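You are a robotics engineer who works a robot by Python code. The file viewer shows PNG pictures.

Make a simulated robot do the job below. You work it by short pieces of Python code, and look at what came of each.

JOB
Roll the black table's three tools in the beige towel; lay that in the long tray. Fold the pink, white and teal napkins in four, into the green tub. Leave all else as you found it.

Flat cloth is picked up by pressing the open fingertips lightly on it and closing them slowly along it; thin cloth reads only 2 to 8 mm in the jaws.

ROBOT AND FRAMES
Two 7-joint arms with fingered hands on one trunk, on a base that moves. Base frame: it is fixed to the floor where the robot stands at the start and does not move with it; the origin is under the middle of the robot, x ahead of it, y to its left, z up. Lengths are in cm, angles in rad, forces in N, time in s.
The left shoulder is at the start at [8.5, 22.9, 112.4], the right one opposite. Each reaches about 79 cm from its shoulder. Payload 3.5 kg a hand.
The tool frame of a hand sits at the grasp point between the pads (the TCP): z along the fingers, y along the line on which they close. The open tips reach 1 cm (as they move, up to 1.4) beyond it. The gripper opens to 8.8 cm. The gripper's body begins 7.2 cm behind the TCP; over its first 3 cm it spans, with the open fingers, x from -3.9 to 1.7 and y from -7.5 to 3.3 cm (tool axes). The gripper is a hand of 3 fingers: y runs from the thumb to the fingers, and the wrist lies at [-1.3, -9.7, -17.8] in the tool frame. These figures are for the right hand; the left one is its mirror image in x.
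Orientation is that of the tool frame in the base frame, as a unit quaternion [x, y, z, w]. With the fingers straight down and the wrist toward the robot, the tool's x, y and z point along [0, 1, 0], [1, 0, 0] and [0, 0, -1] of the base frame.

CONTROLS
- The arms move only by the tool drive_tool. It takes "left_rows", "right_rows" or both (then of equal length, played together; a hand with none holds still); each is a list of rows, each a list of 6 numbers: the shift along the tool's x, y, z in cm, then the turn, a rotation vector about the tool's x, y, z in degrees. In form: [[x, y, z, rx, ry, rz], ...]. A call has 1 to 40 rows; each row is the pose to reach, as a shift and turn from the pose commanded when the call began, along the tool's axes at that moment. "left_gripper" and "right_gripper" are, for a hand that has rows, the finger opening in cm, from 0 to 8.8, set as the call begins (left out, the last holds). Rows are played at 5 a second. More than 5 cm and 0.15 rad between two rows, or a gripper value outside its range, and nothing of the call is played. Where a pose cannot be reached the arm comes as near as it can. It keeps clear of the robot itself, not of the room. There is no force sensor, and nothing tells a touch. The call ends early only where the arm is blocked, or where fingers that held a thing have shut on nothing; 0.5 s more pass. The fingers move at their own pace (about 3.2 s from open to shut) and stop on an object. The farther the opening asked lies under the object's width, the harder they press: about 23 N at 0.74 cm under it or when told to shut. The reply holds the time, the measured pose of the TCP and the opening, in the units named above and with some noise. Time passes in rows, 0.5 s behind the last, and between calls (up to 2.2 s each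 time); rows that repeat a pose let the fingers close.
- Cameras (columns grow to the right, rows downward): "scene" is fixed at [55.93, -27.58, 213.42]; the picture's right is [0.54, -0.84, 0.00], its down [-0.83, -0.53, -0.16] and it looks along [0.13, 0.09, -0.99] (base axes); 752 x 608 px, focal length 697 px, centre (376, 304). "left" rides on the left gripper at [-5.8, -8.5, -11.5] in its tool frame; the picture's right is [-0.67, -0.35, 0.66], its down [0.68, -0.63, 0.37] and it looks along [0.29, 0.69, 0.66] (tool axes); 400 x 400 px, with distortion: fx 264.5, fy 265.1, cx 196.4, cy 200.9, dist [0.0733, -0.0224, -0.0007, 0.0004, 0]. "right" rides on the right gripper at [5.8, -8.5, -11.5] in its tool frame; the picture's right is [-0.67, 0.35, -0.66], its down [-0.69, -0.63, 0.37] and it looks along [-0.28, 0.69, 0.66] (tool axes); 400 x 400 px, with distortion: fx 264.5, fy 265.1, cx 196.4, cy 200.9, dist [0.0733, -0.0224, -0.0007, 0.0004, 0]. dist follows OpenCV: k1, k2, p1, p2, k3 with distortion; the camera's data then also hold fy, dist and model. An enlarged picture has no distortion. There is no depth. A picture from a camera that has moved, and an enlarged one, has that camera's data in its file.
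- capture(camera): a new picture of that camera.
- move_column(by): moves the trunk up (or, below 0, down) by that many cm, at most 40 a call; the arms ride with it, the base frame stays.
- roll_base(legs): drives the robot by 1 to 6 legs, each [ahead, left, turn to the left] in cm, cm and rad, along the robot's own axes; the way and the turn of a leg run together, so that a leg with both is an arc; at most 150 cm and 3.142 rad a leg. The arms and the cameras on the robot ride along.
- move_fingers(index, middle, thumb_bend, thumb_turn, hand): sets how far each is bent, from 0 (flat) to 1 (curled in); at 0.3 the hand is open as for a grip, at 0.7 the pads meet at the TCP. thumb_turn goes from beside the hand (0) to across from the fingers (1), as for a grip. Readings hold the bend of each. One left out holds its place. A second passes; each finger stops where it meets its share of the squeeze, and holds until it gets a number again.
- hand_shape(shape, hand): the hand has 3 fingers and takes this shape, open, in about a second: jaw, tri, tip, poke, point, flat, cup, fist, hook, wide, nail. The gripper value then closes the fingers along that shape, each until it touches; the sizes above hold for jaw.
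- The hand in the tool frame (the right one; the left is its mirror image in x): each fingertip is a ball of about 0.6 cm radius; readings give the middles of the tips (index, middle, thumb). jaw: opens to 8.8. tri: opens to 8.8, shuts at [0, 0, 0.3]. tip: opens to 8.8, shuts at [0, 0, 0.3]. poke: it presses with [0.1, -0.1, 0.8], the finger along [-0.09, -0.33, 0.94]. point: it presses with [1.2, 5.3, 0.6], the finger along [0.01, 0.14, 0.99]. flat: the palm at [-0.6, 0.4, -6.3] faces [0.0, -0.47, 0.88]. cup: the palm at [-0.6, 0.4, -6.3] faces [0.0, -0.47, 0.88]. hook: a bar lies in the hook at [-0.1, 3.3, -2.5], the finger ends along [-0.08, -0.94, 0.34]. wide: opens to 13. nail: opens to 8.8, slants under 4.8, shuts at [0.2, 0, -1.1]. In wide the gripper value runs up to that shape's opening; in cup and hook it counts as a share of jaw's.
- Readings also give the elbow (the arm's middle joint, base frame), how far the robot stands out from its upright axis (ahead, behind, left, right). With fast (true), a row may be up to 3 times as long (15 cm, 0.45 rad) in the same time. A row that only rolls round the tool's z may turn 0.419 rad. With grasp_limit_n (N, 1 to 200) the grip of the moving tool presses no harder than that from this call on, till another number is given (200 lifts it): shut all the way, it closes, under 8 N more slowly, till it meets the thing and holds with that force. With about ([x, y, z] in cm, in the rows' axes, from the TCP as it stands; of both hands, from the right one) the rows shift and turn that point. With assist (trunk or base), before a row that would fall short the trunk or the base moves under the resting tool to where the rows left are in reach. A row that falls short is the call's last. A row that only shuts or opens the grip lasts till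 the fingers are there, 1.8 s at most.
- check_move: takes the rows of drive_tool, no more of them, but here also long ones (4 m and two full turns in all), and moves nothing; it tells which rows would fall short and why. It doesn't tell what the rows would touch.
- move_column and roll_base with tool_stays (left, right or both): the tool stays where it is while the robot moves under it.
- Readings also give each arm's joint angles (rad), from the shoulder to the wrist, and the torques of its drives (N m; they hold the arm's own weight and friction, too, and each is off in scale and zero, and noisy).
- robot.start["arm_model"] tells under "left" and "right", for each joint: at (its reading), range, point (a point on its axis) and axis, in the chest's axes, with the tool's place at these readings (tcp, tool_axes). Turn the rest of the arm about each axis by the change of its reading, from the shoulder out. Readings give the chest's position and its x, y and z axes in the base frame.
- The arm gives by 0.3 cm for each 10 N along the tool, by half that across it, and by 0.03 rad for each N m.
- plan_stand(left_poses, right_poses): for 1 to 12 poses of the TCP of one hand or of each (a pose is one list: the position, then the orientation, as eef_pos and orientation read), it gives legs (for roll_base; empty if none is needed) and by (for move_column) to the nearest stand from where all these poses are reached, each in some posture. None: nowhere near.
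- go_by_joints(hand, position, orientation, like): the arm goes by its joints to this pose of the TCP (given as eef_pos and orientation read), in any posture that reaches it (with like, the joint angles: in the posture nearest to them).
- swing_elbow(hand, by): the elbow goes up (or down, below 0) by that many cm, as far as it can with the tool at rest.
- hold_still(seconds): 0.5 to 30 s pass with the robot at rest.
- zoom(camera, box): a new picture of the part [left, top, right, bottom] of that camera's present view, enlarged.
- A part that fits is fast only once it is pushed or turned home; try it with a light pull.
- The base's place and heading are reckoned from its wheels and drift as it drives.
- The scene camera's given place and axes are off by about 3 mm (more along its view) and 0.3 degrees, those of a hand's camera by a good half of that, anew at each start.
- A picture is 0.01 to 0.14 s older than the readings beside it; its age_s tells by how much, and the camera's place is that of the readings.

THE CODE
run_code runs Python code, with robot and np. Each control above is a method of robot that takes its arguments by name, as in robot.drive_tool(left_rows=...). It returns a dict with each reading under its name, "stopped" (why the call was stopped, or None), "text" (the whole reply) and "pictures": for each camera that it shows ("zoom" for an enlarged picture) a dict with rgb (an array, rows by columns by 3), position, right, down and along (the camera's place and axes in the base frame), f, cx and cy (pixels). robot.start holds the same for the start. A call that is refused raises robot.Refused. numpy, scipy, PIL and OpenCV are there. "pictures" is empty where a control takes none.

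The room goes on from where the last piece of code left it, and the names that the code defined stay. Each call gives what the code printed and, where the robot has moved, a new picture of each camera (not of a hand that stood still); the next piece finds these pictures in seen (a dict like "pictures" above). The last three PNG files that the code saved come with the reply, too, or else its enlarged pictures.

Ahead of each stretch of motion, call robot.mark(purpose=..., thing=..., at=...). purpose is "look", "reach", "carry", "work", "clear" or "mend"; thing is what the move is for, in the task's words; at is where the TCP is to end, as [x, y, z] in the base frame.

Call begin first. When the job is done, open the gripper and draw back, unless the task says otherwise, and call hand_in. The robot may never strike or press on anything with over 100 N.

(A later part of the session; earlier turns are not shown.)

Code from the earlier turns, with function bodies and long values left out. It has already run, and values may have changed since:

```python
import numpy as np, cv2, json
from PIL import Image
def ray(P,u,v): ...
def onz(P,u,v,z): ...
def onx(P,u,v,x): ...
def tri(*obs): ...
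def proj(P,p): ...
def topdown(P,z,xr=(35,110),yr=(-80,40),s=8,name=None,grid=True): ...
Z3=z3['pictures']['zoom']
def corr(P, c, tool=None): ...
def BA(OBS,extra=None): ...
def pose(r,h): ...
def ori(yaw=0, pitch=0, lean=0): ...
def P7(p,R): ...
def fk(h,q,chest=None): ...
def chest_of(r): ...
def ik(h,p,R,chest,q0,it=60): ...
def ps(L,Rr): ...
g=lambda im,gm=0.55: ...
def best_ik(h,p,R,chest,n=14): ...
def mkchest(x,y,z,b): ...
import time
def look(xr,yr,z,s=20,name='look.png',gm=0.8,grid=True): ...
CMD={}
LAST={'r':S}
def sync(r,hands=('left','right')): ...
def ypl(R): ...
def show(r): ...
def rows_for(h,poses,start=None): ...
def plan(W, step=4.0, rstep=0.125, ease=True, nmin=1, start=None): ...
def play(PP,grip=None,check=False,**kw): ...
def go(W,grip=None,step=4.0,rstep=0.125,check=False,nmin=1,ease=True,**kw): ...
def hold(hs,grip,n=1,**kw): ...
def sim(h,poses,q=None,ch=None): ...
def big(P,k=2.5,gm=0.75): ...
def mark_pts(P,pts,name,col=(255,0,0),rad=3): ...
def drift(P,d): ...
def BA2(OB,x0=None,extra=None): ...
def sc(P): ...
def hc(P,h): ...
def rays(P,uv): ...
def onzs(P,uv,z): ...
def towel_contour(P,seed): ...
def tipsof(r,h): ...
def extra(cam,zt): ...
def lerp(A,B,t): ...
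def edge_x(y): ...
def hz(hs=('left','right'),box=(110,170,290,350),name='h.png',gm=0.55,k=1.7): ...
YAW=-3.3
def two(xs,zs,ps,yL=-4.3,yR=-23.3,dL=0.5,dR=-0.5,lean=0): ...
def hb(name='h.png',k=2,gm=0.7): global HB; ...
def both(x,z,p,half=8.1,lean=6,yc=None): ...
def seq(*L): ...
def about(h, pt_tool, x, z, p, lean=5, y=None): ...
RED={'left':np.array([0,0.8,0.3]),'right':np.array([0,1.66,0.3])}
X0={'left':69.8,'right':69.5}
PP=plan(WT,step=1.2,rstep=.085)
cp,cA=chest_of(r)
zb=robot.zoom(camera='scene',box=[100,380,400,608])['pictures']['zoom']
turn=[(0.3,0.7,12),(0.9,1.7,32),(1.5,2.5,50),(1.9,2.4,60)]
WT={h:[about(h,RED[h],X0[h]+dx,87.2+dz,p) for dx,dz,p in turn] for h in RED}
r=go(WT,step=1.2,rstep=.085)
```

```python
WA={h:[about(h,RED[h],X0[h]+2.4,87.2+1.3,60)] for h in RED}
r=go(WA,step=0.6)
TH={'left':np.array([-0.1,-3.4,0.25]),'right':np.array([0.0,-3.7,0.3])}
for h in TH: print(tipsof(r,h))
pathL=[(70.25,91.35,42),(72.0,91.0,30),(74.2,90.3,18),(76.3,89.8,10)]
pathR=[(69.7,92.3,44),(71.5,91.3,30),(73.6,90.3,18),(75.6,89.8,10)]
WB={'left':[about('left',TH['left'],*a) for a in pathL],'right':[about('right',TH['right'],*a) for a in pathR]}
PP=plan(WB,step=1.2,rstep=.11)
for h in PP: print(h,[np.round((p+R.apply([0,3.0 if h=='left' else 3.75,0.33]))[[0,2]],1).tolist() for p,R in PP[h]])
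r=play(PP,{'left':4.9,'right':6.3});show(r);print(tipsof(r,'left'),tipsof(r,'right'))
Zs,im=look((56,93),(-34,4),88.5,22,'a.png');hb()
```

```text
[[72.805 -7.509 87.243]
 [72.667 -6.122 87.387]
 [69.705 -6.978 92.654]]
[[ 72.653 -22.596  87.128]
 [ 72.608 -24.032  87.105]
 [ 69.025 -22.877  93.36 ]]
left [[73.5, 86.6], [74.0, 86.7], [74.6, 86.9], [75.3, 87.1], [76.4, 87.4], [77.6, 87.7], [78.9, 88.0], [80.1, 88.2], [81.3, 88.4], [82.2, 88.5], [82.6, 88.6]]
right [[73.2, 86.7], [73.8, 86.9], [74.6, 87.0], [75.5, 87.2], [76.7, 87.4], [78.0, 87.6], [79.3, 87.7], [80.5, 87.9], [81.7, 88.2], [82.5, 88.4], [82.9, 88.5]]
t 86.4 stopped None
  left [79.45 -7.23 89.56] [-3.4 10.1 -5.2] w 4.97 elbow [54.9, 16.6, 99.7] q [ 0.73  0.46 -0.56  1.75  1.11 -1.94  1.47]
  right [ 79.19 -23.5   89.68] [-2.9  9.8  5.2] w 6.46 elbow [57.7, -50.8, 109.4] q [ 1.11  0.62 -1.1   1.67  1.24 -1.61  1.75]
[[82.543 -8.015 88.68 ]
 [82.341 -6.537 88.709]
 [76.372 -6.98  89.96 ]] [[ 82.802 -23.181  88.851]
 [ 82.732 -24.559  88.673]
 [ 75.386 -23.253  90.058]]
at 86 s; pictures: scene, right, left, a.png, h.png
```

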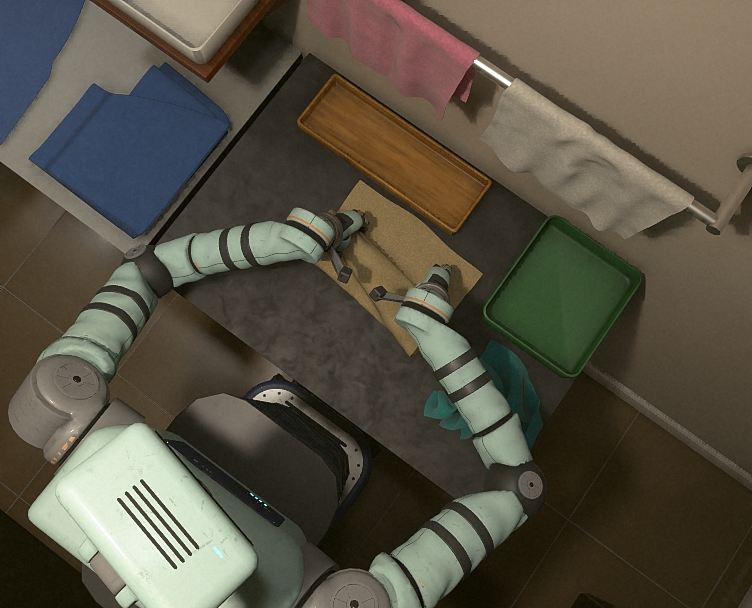

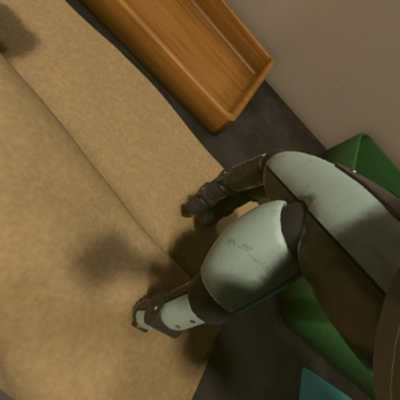

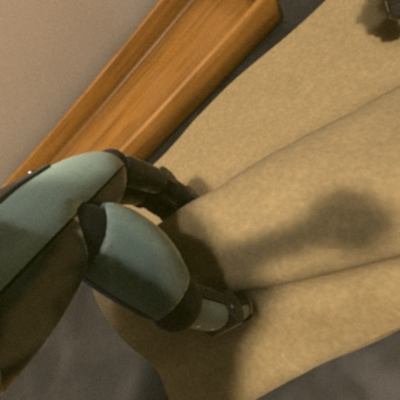

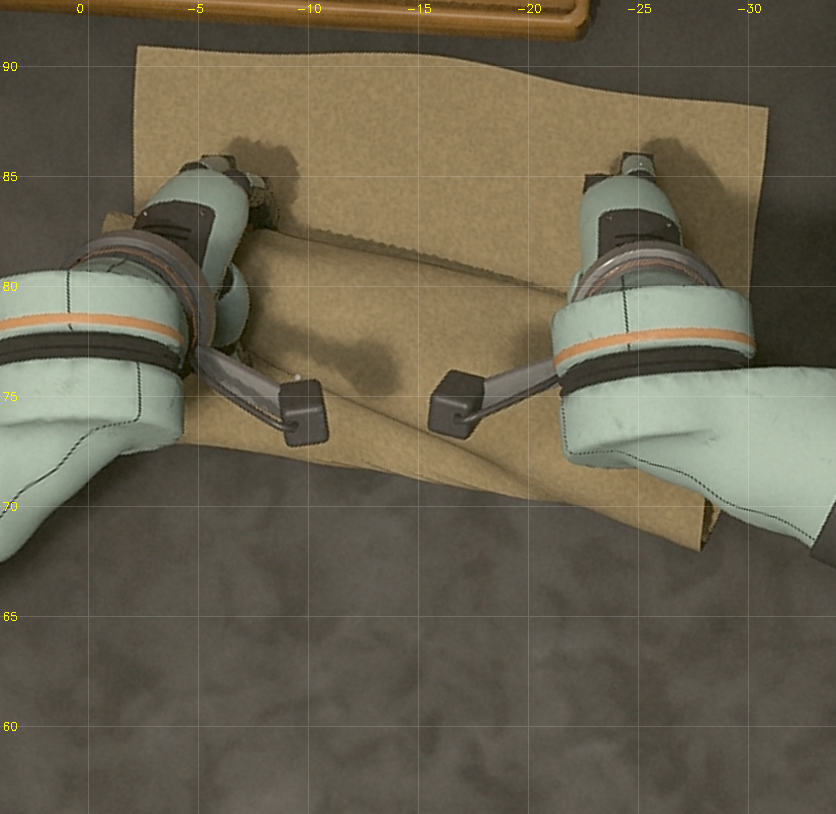

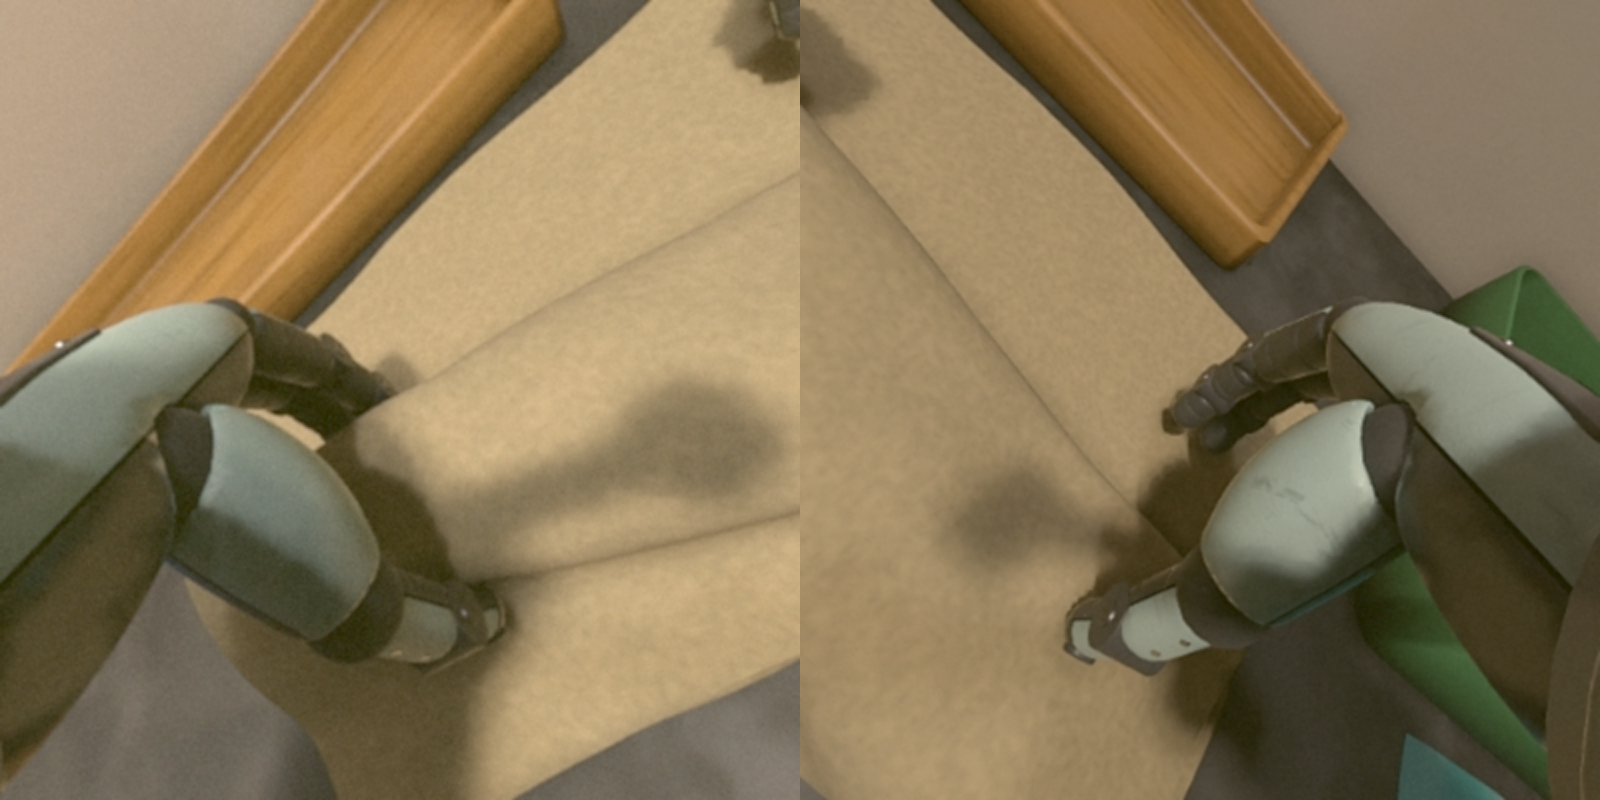

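```python
Za=robot.zoom(camera='scene',box=[300,180,490,365])['pictures']['zoom']
def enh(im,cl=3.0):
    l=cv2.cvtColor(im,cv2.COLOR_RGB2LAB);l[...,0]=cv2.createCLAHE(cl,(4,4)).apply(l[...,0]);return cv2.cvtColor(l,cv2.COLOR_LAB2RGB)
Image.fromarray(enh(Za['rgb'])).save('s.png')
a=robot.zoom(camera='right',box=[0,0,260,400])['pictures']['zoom'];b=robot.zoom(camera='left',box=[140,0,400,400])['pictures']['zoom']
Image.fromarray(cv2.resize(np.hstack([enh(b['rgb']),enh(a['rgb'])]),None,fx=2,fy=2,interpolation=cv2.INTER_CUBIC)).save('h.png')
Zb_=robot.zoom(camera='scene',box=[385,300,460,365])['pictures']['zoom']
Image.fromarray(enh(Zb_['rgb'])).save('s2.png')
```

```text
at 86 s; pictures: s.png, h.png, s2.png
```

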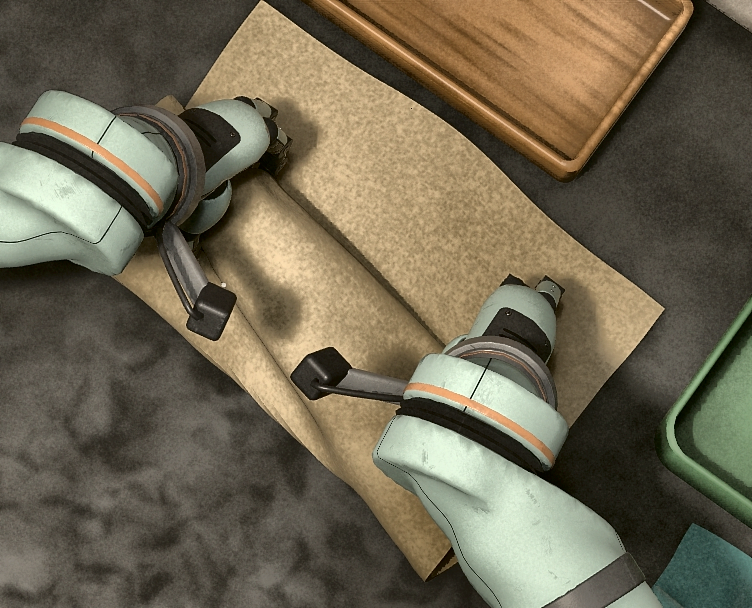

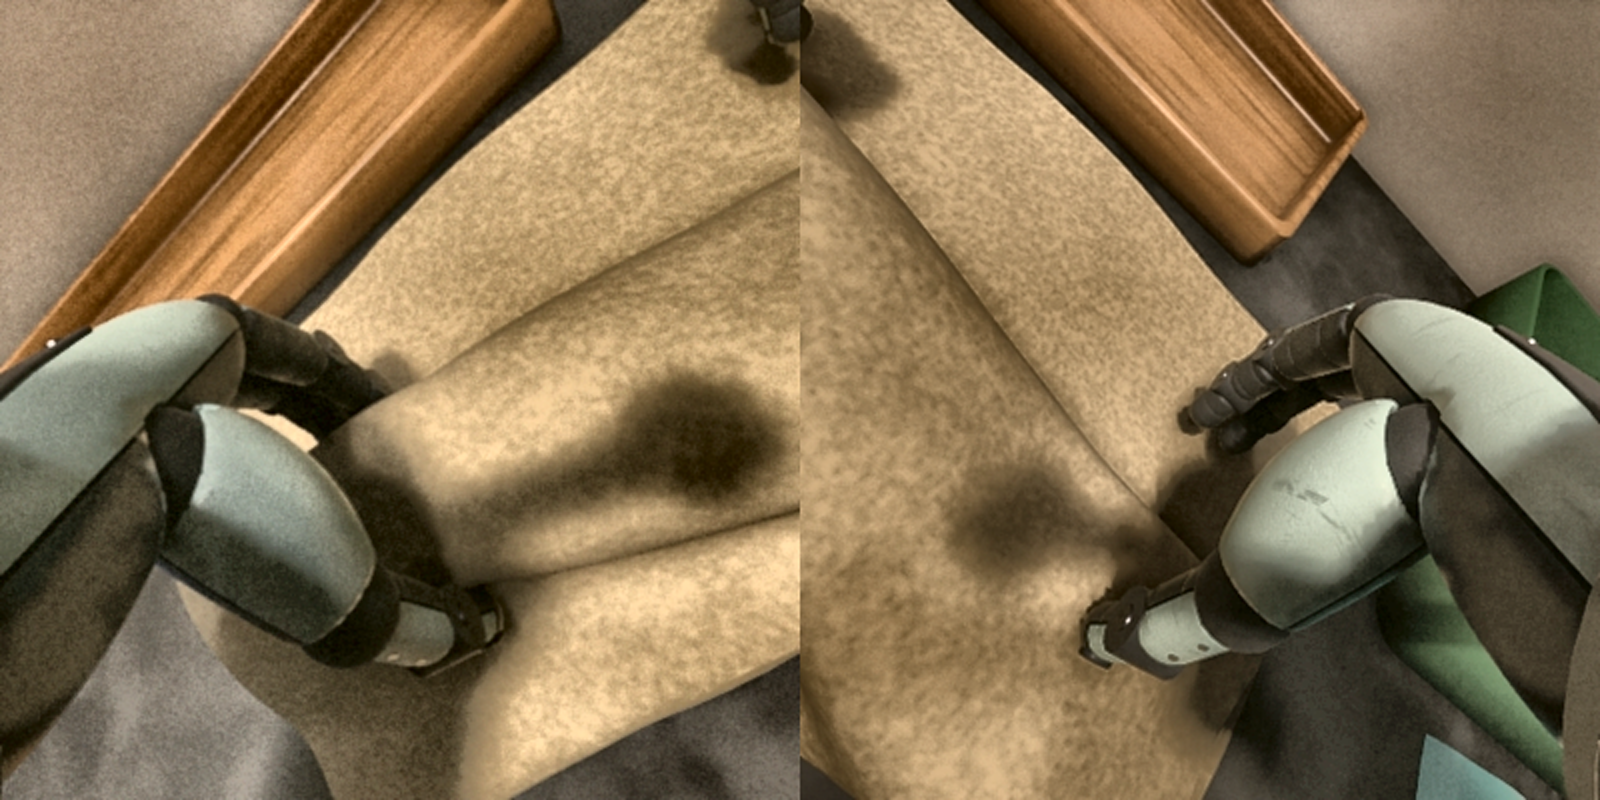

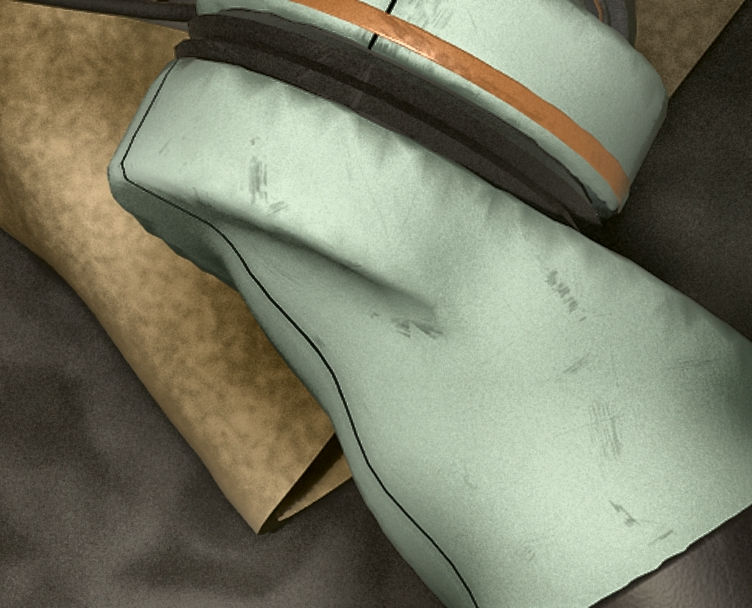

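```python
def tiles(cam,xr,yr,zr,n=2):
    P=robot.capture(camera=cam)['pictures'][cam];Pc=sc(P) if cam=='scene' else hc(P,cam)
    H,Wd=P['rgb'].shape[:2]
    G=np.array([[x,y,z] for x in np.linspace(*xr,12) for y in np.linspace(*yr,12) for z in zr])
    G=G[(G-Pc['position'])@Pc['along']>0.55*np.linalg.norm(G-Pc['position'],axis=1)]
    if len(G)==0: return []
    uv=proj(Pc,G);u0,v0=np.maximum(uv.min(0),0);u1,v1=np.minimum(uv.max(0),[Wd,H]);out=[]
    if u1-u0<10 or v1-v0<10: return []
    for i in range(n):
        for j in range(n):
            box=[int(max(0,u0+(u1-u0)*i/n-6)),int(max(0,v0+(v1-v0)*j/n-6)),int(min(Wd,u0+(u1-u0)*(i+1)/n+6)),int(min(H,v0+(v1-v0)*(j+1)/n+6))]
            Z=robot.zoom(camera=cam,box=box)['pictures']['zoom'];Z=sc(Z) if cam=='scene' else hc(Z,cam)
            Z['g']=cv2.GaussianBlur(np.log(Z['rgb'].astype(np.float32).sum(2)+10),(0,0),0.7);out.append(Z)
    return out
def sweep(xr,yr,zr,s=10,dz=0.1,cams=('left','right'),win=0.55,name='hm.png',vr=None):
    T={c:tiles(c,xr,yr,zr,2 if c!='scene' else 1) for c in ('scene',)+tuple(cams)}
    xs=np.arange(xr[1],xr[0],-1/s);ys=np.arange(yr[1],yr[0],-1/s);X,Y=np.meshgrid(xs,ys,indexing='ij');zs=np.arange(zr[0],zr[1],dz)
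    def warp(c,z):
        out=np.zeros(X.shape,np.float32);ok=np.zeros(X.shape,bool);pts=np.stack([X.ravel(),Y.ravel(),np.full(X.size,z)],1)
        for Z in T[c]:
            uv=proj(Z,pts).astype(np.float32);u=uv[:,0].reshape(X.shape);v=uv[:,1].reshape(X.shape);h,w=Z['g'].shape
            m=(u>1)&(u<w-2)&(v>1)&(v<h-2)&(((pts-Z['position'])@Z['along'])>0).reshape(X.shape)
            im=cv2.remap(Z['g'],u,v,cv2.INTER_LINEAR);out[m]=im[m];ok|=m
        o=cv2.GaussianBlur(out,(0,0),0.07*s)-cv2.GaussianBlur(out,(0,0),0.28*s)
        return np.clip(o,-.06,.06),cv2.erode(ok.astype(np.uint8),np.ones((7,7)))>0
    V=[]
    for z in zs:
        a,oa=warp('scene',z);best=np.full(X.shape,-1.,np.float32);bl=lambda q:cv2.GaussianBlur(q,(0,0),win*s)
        for c in cams:
            if not T[c]: continue
            b,ob=warp(c,z);n=bl(a*b)/np.sqrt(bl(a*a)*bl(b*b)+1e-12);n[~(oa&ob)]=-1;best=np.maximum(best,n)
        V.append(best)
    V=np.array(V);Hm=zs[V.argmax(0)];Q=V.max(0);vr=vr or zr
    col=cv2.cvtColor(cv2.applyColorMap(np.clip((Hm-vr[0])/(vr[1]-vr[0])*255,0,255).astype(np.uint8),cv2.COLORMAP_TURBO),cv2.COLOR_BGR2RGB);col[Q<0.42]=0
    k=2;col=cv2.resize(col,None,fx=k,fy=k,interpolation=cv2.INTER_NEAREST)
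    for x in range(int(np.ceil(xr[0]/5)*5),int(xr[1])+1,5): r_=int((xr[1]-x)*s*k);cv2.line(col,(0,r_),(col.shape[1],r_),(128,128,128),1);cv2.putText(col,str(x),(2,r_+4),0,0.4,(255,255,255),1)
    for y in range(int(np.ceil(yr[0]/5)*5),int(yr[1])+1,5): c_=int((yr[1]-y)*s*k);cv2.line(col,(c_,0),(c_,col.shape[0]),(128,128,128),1);cv2.putText(col,str(y),(c_-12,12),0,0.4,(255,255,255),1)
    Image.fromarray(col).save(name)
    return xs,ys,Hm,Q
def prof(HM,y,step=0.5):
    xs,ys,Hm,Q=HM;j=np.argmin(abs(ys-y));k=int(round(step/abs(xs[1]-xs[0])))
    print('y',y,' '.join('%.1f:%.1f'%(xs[i],Hm[i,j]) for i in range(len(xs)-1,0,-k) if Q[i,j]>0.42))
t0=time.time();HM=sweep((66,92),(-32,1),(85.4,92.4));print(time.time()-t0)
for y in (-8,-11,-14,-17,-20,-22): prof(HM,y,.7)
```

```text
13.468920230865479
y -8 72.4:86.0 73.1:86.0 73.8:85.9 76.6:91.9 77.3:92.1 81.5:85.4 85.0:86.2 85.7:86.2 86.4:86.2 87.1:86.2 87.8:86.2 88.5:86.2 89.2:86.2 89.9:90.8 90.6:86.3 91.3:86.3
y -11 72.4:85.9 73.1:85.9 75.2:92.0 75.9:91.7 76.6:91.4 77.3:91.4 78.0:91.6 78.7:91.8 81.5:89.1 82.2:88.9 82.9:88.9 83.6:88.0 84.3:91.0 85.0:86.2 85.7:86.2 86.4:86.2 87.1:86.2 87.8:86.2 88.5:86.2 89.2:86.3 89.9:86.3 90.6:86.3 91.3:86.3
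y -14 75.9:85.8 76.6:90.7 77.3:90.7 78.0:90.7 78.7:85.4 80.8:88.7 81.5:88.1 82.2:88.0 82.9:87.8 84.3:86.2 85.0:86.2 85.7:86.2 86.4:86.2 87.1:86.2 87.8:86.2 88.5:86.2 89.2:86.2 89.9:86.3 90.6:86.2 91.3:86.2
y -17 77.3:89.8 78.0:89.8 80.8:87.4 81.5:87.3 82.2:87.2 82.9:86.4 83.6:86.2 84.3:86.2 85.0:86.2 85.7:86.2 86.4:86.2 87.1:86.2 87.8:86.2 88.5:86.2 89.2:86.3 89.9:86.3 90.6:86.3 91.3:86.2
y -20 71.7:91.7 72.4:90.0 73.1:89.9 77.3:89.0 78.0:88.5 78.7:87.8 79.4:87.2 80.1:87.1 80.8:87.0 81.5:86.8 82.2:86.4 82.9:86.3 83.6:86.3 84.3:86.3 85.0:86.2 85.7:86.2 86.4:86.2 87.1:86.2 87.8:86.2 88.5:86.3 89.2:86.3 89.9:86.4 90.6:86.3 91.3:88.8
y -22 72.4:91.9 79.4:86.9 82.9:86.4 83.6:85.9 84.3:87.6 85.0:87.5 85.7:87.4 86.4:86.3 87.1:86.2 87.8:86.2 88.5:86.4 89.2:86.4 89.9:86.4 90.6:86.3 91.3:88.8
at 86 s; pictures: hm.png
```

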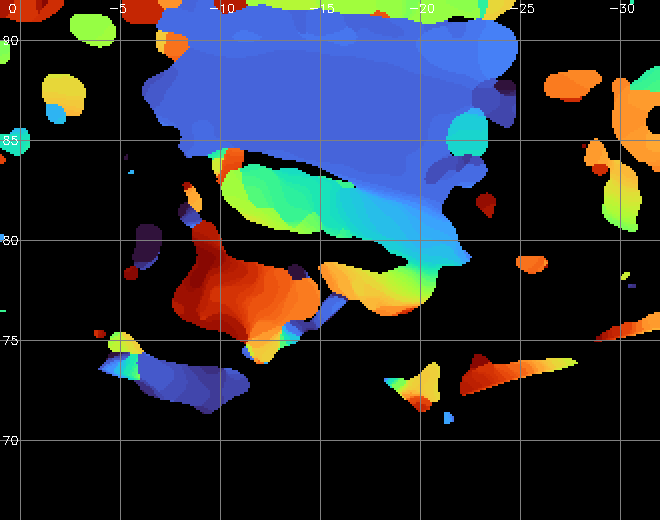

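```python
robot.mark(purpose='mend',thing='beige towel: let go of the slack roll',at=[72,-27,97])
W={'left':[((79.0,-7.1,91.5),ori(YAW,8,-5)),((76.5,-5,96.5),ori(YAW,4,-10)),((73,-2,98),ori(YAW,0,-14))],
   'right':[((79.0,-23.6,91.7),ori(YAW,8,5)),((76,-25.5,96.5),ori(YAW,4,10)),((71.5,-29,98),ori(YAW,0,14))]}
r=go(W,grip={'left':8.0,'right':8.0},step=2.2);show(r)
Zs,im=look((62,93),(-34,4),88.0,24,'a.png');Image.fromarray(enh(im,2)).save('a.png');hb()
```

```text
t 88.4 stopped None
  left [72.74 -1.96 98.07] [ -3.4  -0.1 -14.1] w 8.05 elbow [49.5, 24.1, 99.4] q [ 0.52  0.67 -0.34  2.28  1.26 -2.    1.61]
  right [ 71.35 -28.87  98.22] [-2.9 -0.4 13.9] w 8.03 elbow [51.6, -60.8, 112.3] q [ 0.98  1.   -0.94  2.27  1.2  -1.64  1.98]
at 88 s; pictures: scene, right, left, a.png, h.png
```

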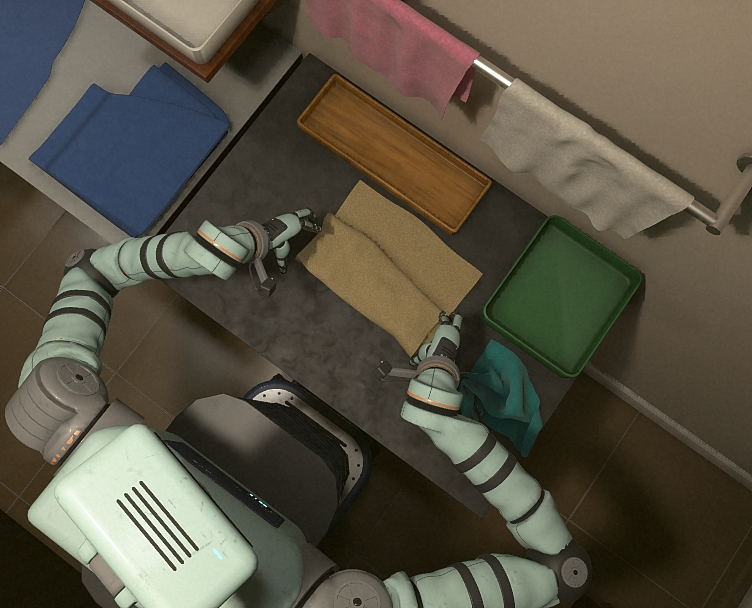

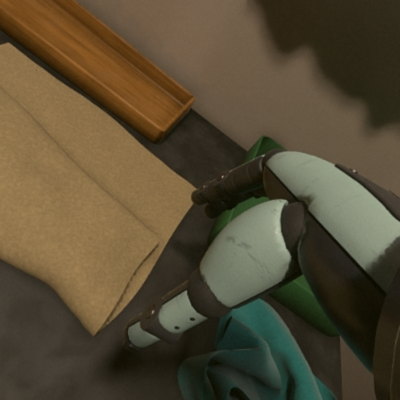

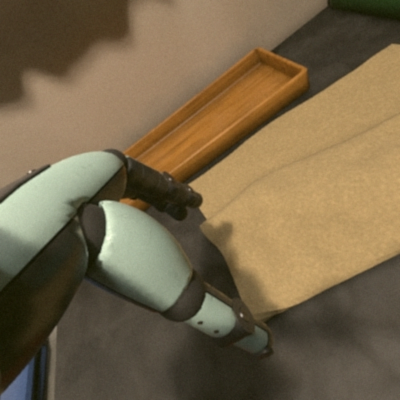

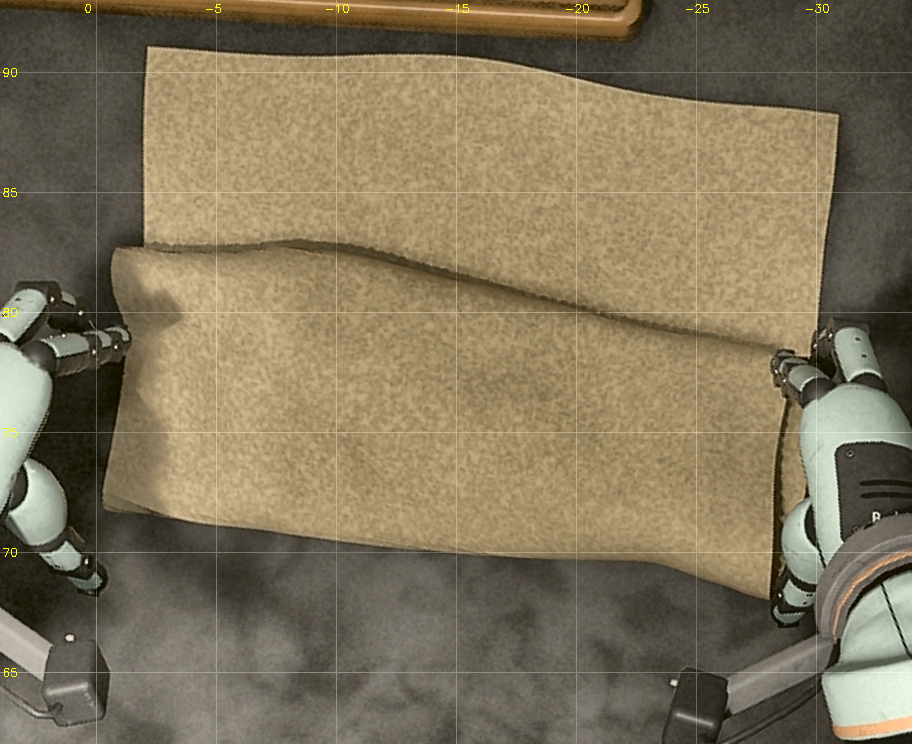

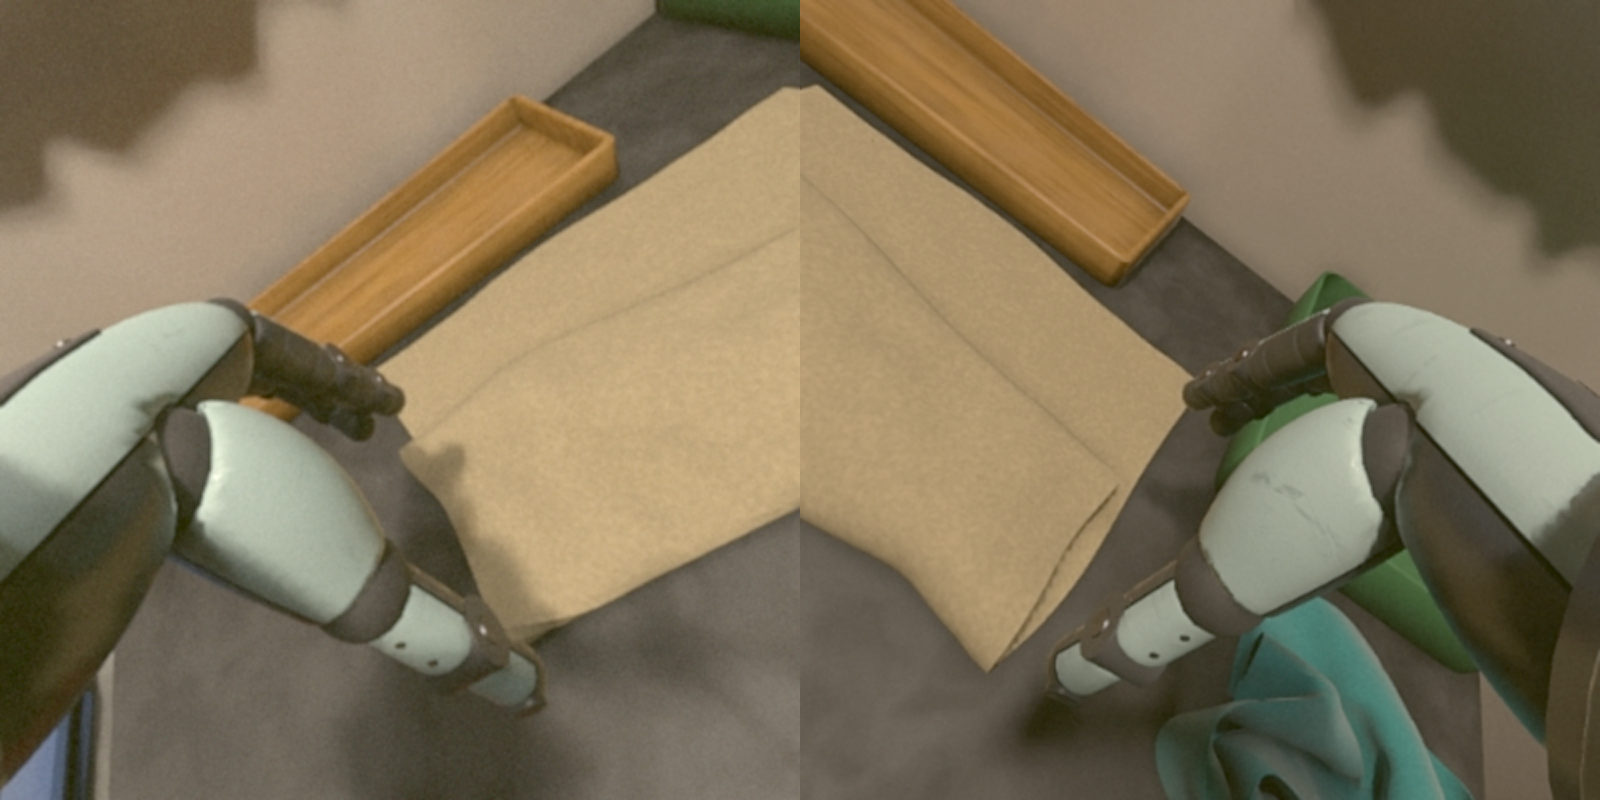

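```python
HM=sweep((66,92),(-32,1),(85.6,91.6),s=14,win=0.45)
for y in (-3,-6,-8,-11,-14,-17,-20,-23,-25,-27): prof(HM,y,.7)
```

```text
y -3 66.8:85.6 67.5:85.6 68.2:85.6 68.9:85.6 69.6:85.6 71.1:87.5 71.8:87.4 72.5:87.3 73.2:87.4 73.9:87.5 74.6:87.6 75.4:87.5 76.1:87.6 76.8:87.8 77.5:88.0 78.2:88.1 78.9:88.6 79.6:88.9 80.4:89.3 81.1:89.2 81.8:88.8 82.5:88.7 83.2:88.7 83.9:85.6 84.6:91.5 85.4:86.3 86.1:86.2 86.8:86.1 89.6:86.2 90.4:86.3 91.1:86.3 91.8:86.3
y -6 66.1:85.6 66.8:85.6 67.5:85.6 68.2:85.6 68.9:85.7 69.6:85.7 70.4:87.3 71.1:87.3 71.8:87.3 72.5:87.6 73.2:88.1 73.9:88.2 74.6:88.3 76.8:89.5 77.5:89.5 78.2:89.7 78.9:89.7 79.6:89.9 80.4:90.0 81.8:89.1 82.5:89.0 83.2:89.1 86.1:86.1 86.8:86.1 87.5:86.1 88.2:86.1 88.9:86.1 89.6:86.2 90.4:86.3 91.1:86.3 91.8:86.3
y -8 68.9:85.7 69.6:85.6 70.4:87.2 71.1:87.2 71.8:87.2 72.5:87.7 73.2:87.8 76.1:89.3 77.5:90.1 78.2:86.8 79.6:90.0 80.4:90.0 82.5:88.9 83.2:88.8 83.9:88.5 85.4:86.2 86.1:86.1 86.8:86.1 87.5:86.1 88.2:86.1 88.9:86.1 89.6:86.2 90.4:86.3 91.1:86.4 91.8:91.0
y -11 70.4:87.1 71.1:87.1 71.8:87.2 77.5:89.7 78.2:89.6 78.9:89.5 79.6:89.4 81.8:88.4 82.5:87.9 83.2:87.8 84.6:86.2 85.4:86.1 86.1:86.1 86.8:86.1 87.5:86.1 88.2:86.1 88.9:86.2 89.6:90.9 90.4:86.4 91.1:86.4 91.8:89.0
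y -14 75.4:89.2 76.1:89.2 76.8:89.2 77.5:89.1 78.2:89.0 78.9:88.9 79.6:88.9 81.1:87.9 81.8:87.5 82.5:87.5 83.2:87.5 83.9:86.1 84.6:86.1 85.4:86.1 86.1:86.2 86.8:86.2 87.5:86.1 88.2:86.1 88.9:86.1 89.6:86.2 90.4:86.2 91.1:86.4 91.8:89.0
y -17 73.9:88.9 74.6:88.9 75.4:88.9 76.1:88.9 76.8:88.6 77.5:88.5 78.2:88.4 78.9:88.3 80.4:87.4 81.1:87.2 81.8:87.5 83.2:86.1 83.9:86.1 84.6:86.1 85.4:86.1 86.1:86.1 86.8:86.1 87.5:86.1 88.2:86.1 88.9:86.1 89.6:86.2 90.4:86.3 91.1:86.3 91.8:89.0
y -20 68.9:87.1 69.6:86.9 70.4:86.8 71.1:88.6 71.8:88.9 72.5:88.9 73.2:88.8 73.9:88.7 74.6:88.6 75.4:88.5 76.1:88.3 76.8:88.2 77.5:88.0 78.2:88.0 78.9:87.8 79.6:87.2 80.4:87.4 81.1:87.2 82.5:86.2 83.2:86.1 83.9:86.2 84.6:86.2 85.4:86.2 86.1:86.1 86.8:86.1 87.5:86.1 88.2:86.1 88.9:86.2 89.6:86.3 90.4:86.3 91.1:88.7 91.8:88.7
y -23 66.1:88.3 66.8:86.0 67.5:85.7 68.2:86.0 68.9:87.4 69.6:87.3 70.4:87.3 71.1:89.1 71.8:89.2 72.5:89.2 73.2:89.0 73.9:89.0 74.6:88.9 75.4:88.8 76.1:88.7 76.8:88.6 77.5:88.4 78.9:87.5 79.6:87.4 81.8:86.2 82.5:86.1 83.2:86.1 83.9:86.1 84.6:86.1 85.4:86.1 86.1:86.1 86.8:86.1 87.5:86.1 88.2:86.3 88.9:86.4 89.6:86.4 90.4:86.4 91.1:86.3 91.8:87.9
y -25 66.1:86.9 66.8:86.3 67.5:85.9 68.2:87.3 68.9:87.2 69.6:87.2 70.4:89.0 71.1:89.1 71.8:89.1 72.5:89.0 73.2:88.9 73.9:88.8 74.6:88.8 75.4:88.8 76.1:88.7 76.8:88.5 77.5:88.3 78.2:87.4 78.9:87.4 79.6:87.4 81.1:86.2 81.8:86.1 82.5:86.1 83.2:86.1 83.9:86.2 84.6:86.2 85.4:86.1 86.1:86.1 86.8:86.1 87.5:86.2 88.2:86.3 88.9:86.4 89.6:86.4 90.4:86.5
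y -27 66.1:85.6 66.8:85.6 67.5:87.2 68.2:87.2 68.9:87.2 69.6:88.7 70.4:88.7 71.1:88.7 71.8:88.6 72.5:88.4 73.2:88.3 73.9:88.1 74.6:88.1 75.4:88.1 76.1:88.1 76.8:88.1 78.2:87.4 78.9:87.3 81.1:86.2 81.8:86.1 82.5:86.1 83.2:86.1 83.9:86.1 84.6:86.1 85.4:86.2 86.1:86.2 86.8:86.2 87.5:86.2 88.2:86.3 88.9:86.3 89.6:86.3 90.4:86.3 91.1:88.5
at 88 s; pictures: hm.png
```

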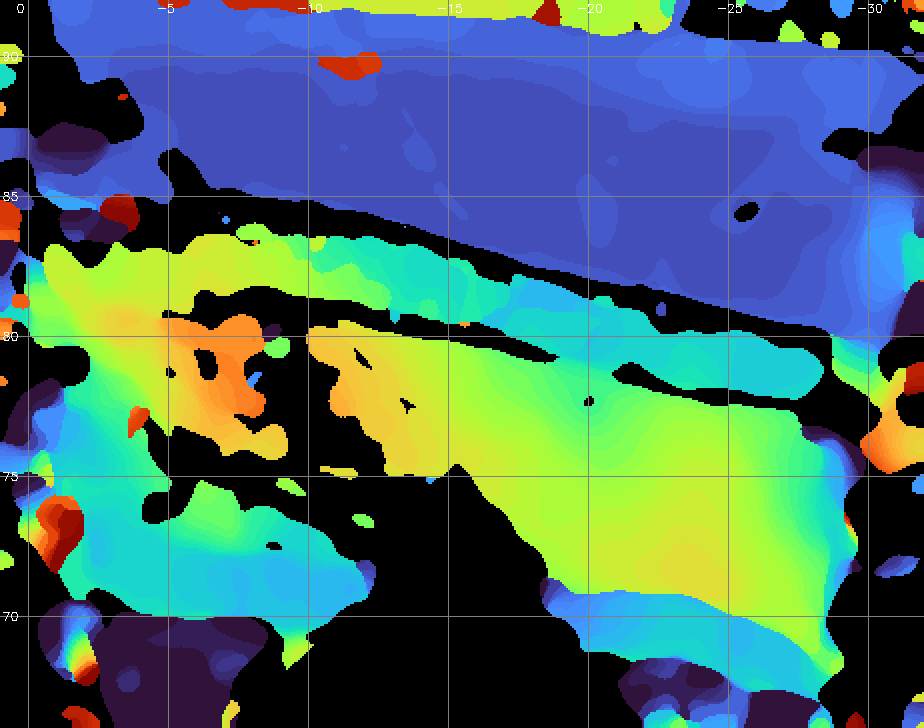

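```python
Zs,im=look((76,108),(-34,18),86.2,19,'a.png')
HMt=sweep((90,108),(-24,0),(85.4,90.4),s=12,win=0.4)
for y in (-8,-14,-20): prof(HMt,y,.5)
print('tray NR',tri((sc(Zs),*proj(sc(Z3),onz(sc(Z3),575,292,88.5))[0]*0+proj(Zs,onz(sc(Z3),575,292,88.5))[0]),(HB['right'],1128-800,270)))
```

```text
y -8 90.1:86.2 90.6:86.3 91.1:86.3 91.6:88.9 92.1:88.9 92.6:85.9 93.1:90.0 93.6:87.7 94.1:87.6 94.6:87.6 95.1:87.6 96.1:86.2 96.6:86.3 97.1:88.5 97.6:89.8 98.1:86.3 98.6:86.3 99.1:86.3 99.6:86.3 100.1:86.3 100.6:86.3 101.1:86.3 101.6:86.3 102.1:86.3 102.6:86.3 103.1:86.3 103.6:88.2 104.1:86.5 104.6:88.5 105.1:88.5 105.6:87.8 106.1:85.4 106.6:85.5 107.1:85.6 107.6:85.5
y -14 90.1:86.2 90.6:86.3 91.1:86.3 91.6:89.0 92.1:90.0 92.6:88.7 93.1:88.7 93.6:85.8 94.1:85.7 94.6:87.3 95.1:86.2 95.6:87.9 96.1:86.3 96.6:86.3 97.1:86.3 97.6:86.3 98.1:86.3 98.6:86.3 99.1:86.3 99.6:86.3 100.1:86.3 100.6:86.3 101.1:86.3 101.6:86.3 102.1:86.3 102.6:86.3 103.1:89.5 103.6:86.5 104.1:86.6 104.6:88.5 105.1:87.8 105.6:85.4 106.1:85.4 106.6:86.4 107.1:86.3 107.6:89.1
y -20 90.1:86.3 90.6:86.3 91.1:88.7 91.6:88.7 92.1:88.7 92.6:85.9 93.1:89.3 93.6:87.7 94.1:90.1 94.6:90.0 95.1:87.4 95.6:87.4 96.1:85.7 96.6:86.3 97.1:86.3 97.6:86.3 98.1:86.3 98.6:86.3 99.1:86.3 99.6:86.3 100.1:86.3 100.6:86.3 101.1:86.3 101.6:86.3 102.1:86.3 102.6:88.5 103.1:88.5 103.6:88.5 104.1:88.5 104.6:87.5 105.1:85.5 105.6:85.4 106.1:87.7 107.6:87.4
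tray NR (array([ 92.08, -23.16,  88.06]), [0.35, 0.35])
at 88 s; pictures: a.png, hm.png
```

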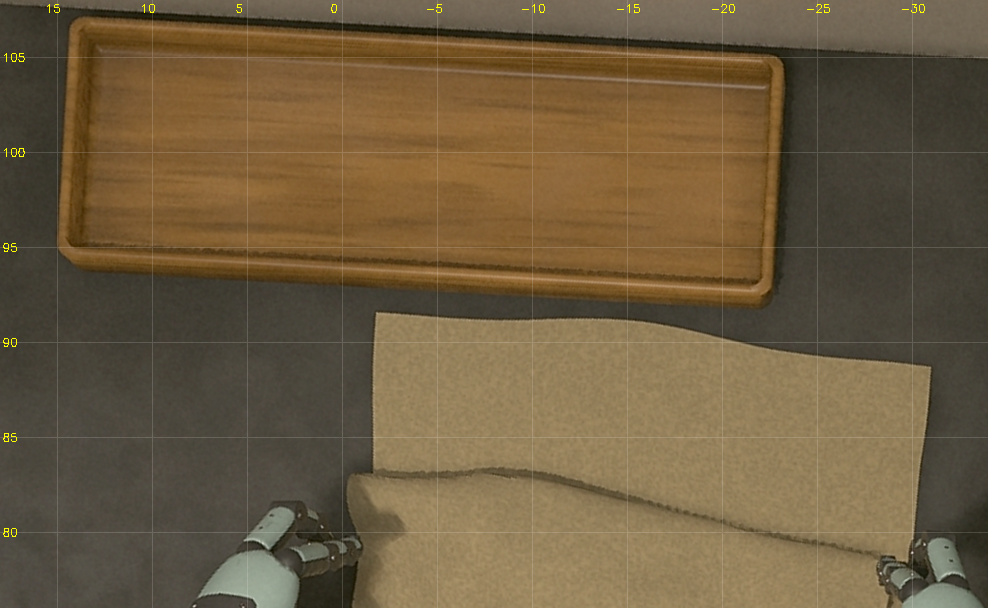

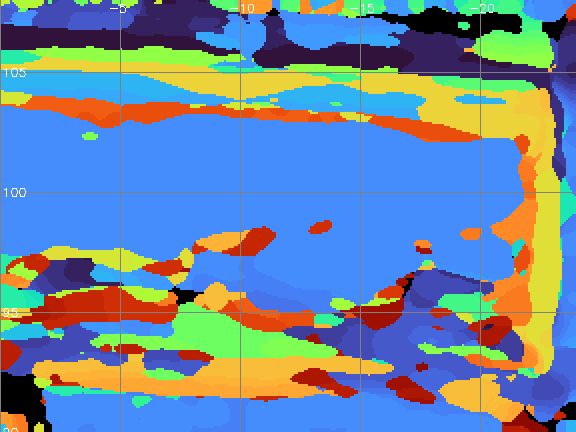

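```python
GL=np.array([88.9,-7.1,86.68]);GR=np.array([86.8,-26.0,86.66]);OL=ori(-2,-1,0);OR=ori(-6,-1,0)
robot.mark(purpose='mend',thing='far edge of the beige towel',at=[float(a) for a in GR])
W={'left':[((83,-5,95.5),ori(-3,0,-6)),(GL+[-.3,0,4.5],OL),(GL+[0,0,1.2],OL)],'right':[((81,-27.5,95.5),ori(-5,0,6)),(GR+[-.3,0,4.5],OR),(GR+[0,0,1.2],OR)]}
PP=plan(W,step=2.4)
for h,G,O in (('left',GL,OL),('right',GR,OR)): PP[h]+=[(G+[0,0,.45],O),(G,O)]
r=play(PP,{'left':2.9,'right':2.9},grasp_limit_n=12);show(r);print(tipsof(r,'left'),tipsof(r,'right'))
r=hold(['left','right'],{'left':0,'right':0});show(r);print(r['left_fingertips'],r['right_fingertips'])
hz(box=(120,170,290,340))
```

```text
t 91.5 stopped None
  left [88.54 -7.07 87.15] [-1.9 -1.1 -0.2] w 2.88 elbow [57.3, 13.7, 101.4] q [ 0.84  0.4  -0.63  1.4   0.75 -1.53  1.24]
  right [ 86.64 -25.77  87.18] [-5.7 -1.4 -0. ] w 2.94 elbow [58.2, -48.1, 108.2] q [ 1.12  0.52 -1.12  1.39  0.93 -1.43  1.63]
[[90.498 -7.618 86.868]
 [90.594 -6.24  86.914]
 [86.395 -7.008 86.89 ]] [[ 88.607 -25.473  86.886]
 [ 88.538 -26.863  86.938]
 [ 84.551 -25.512  86.929]]
t 94.0 stopped None
  left [88.5  -7.1  87.16] [-1.9 -0.9 -0.2] w 0.0 elbow [57.3, 13.6, 101.4] q [ 0.84  0.4  -0.63  1.4   0.75 -1.53  1.24]
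  right [ 86.62 -25.7   87.18] [-5.7 -1.3  0.1] w 0.0 elbow [58.3, -48.0, 108.2] q [ 1.12  0.52 -1.12  1.39  0.93 -1.43  1.63]
[[-0.4, -0.22, 0.21], [0.95, -0.31, 0.18], [0.08, -1.45, 0.33]] [[0.55, -0.07, 0.31], [-0.9, 0.11, 0.18], [0.02, -1.14, 0.17]]
at 94 s; pictures: scene, right, left, h.png
```

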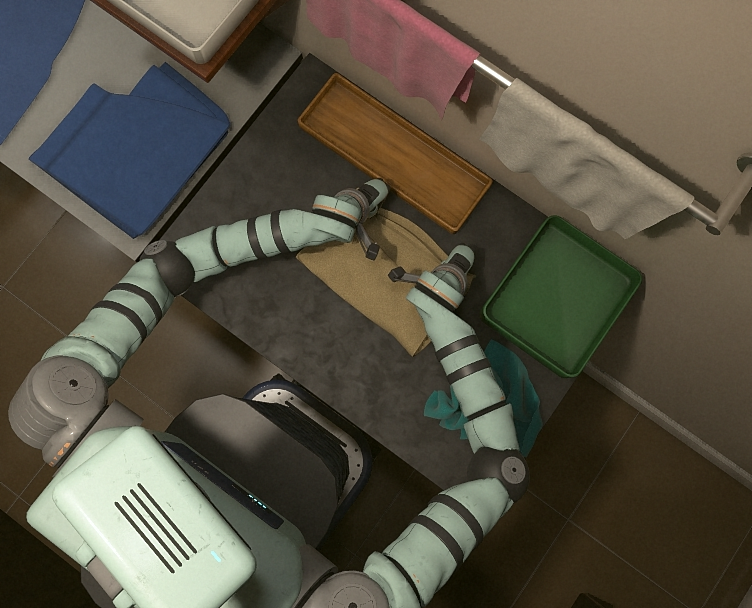

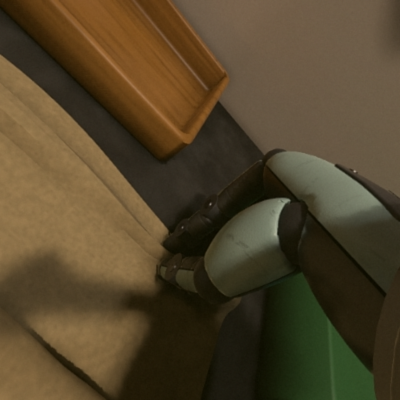

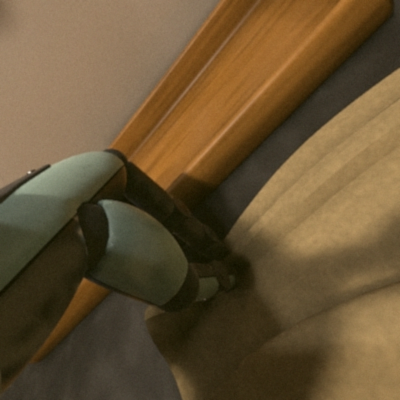

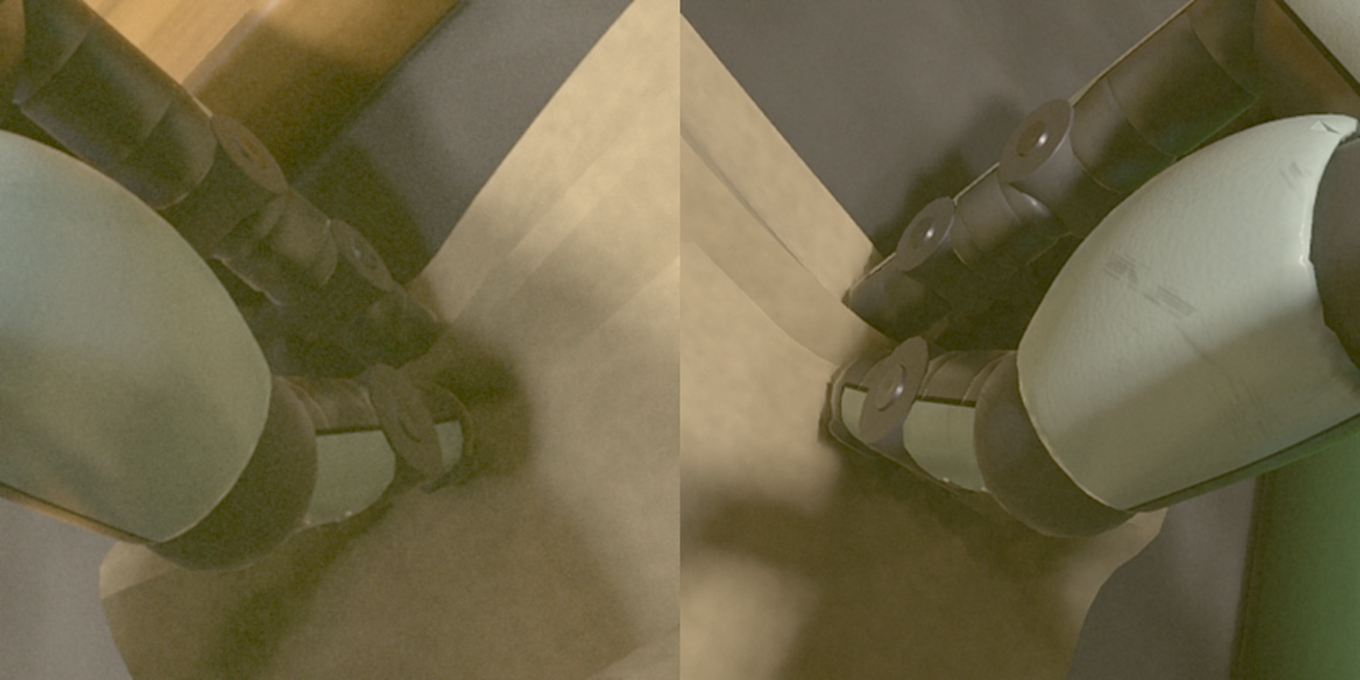

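```python
def tail(L):
    W={'left':[],'right':[]}
    for x,z,p in L:
        W['left'].append(((x+0.75+0.85,-7.1-0.07*(x-86.9),z),ori(-3.5,p,-1)))
        W['right'].append(((x-0.75+0.55,-25.9-0.07*(x-86.9),z),ori(-4.5,p,1)))
    return W
robot.mark(purpose='work',thing='beige towel: wind its free end round the tools',at=[76.5,-25.2,97.8])
r=go(tail([(86.2,89.2,0),(84.3,91.4,0),(81.3,93.4,0),(76.8,97.8,0)]),step=1.3);show(r)
Zs,im=look((62,93),(-34,4),88.0,24,'a.png');Image.fromarray(enh(im,2)).save('a.png');hb()
```

```text
t 97.3 stopped None
  left [78.21 -6.32 97.87] [-3.4 -0.2 -1.1] w 0.0 elbow [55.5, 16.4, 100.2] q [ 0.75  0.46 -0.48  2.01  1.16 -2.25  1.62]
  right [ 76.5  -24.98  98.  ] [-4.3 -0.4  1. ] w 0.0 elbow [57.9, -53.1, 112.8] q [ 1.19  0.73 -1.06  1.99  1.31 -1.94  2.03]
at 97 s; pictures: scene, right, left, a.png, h.png
```

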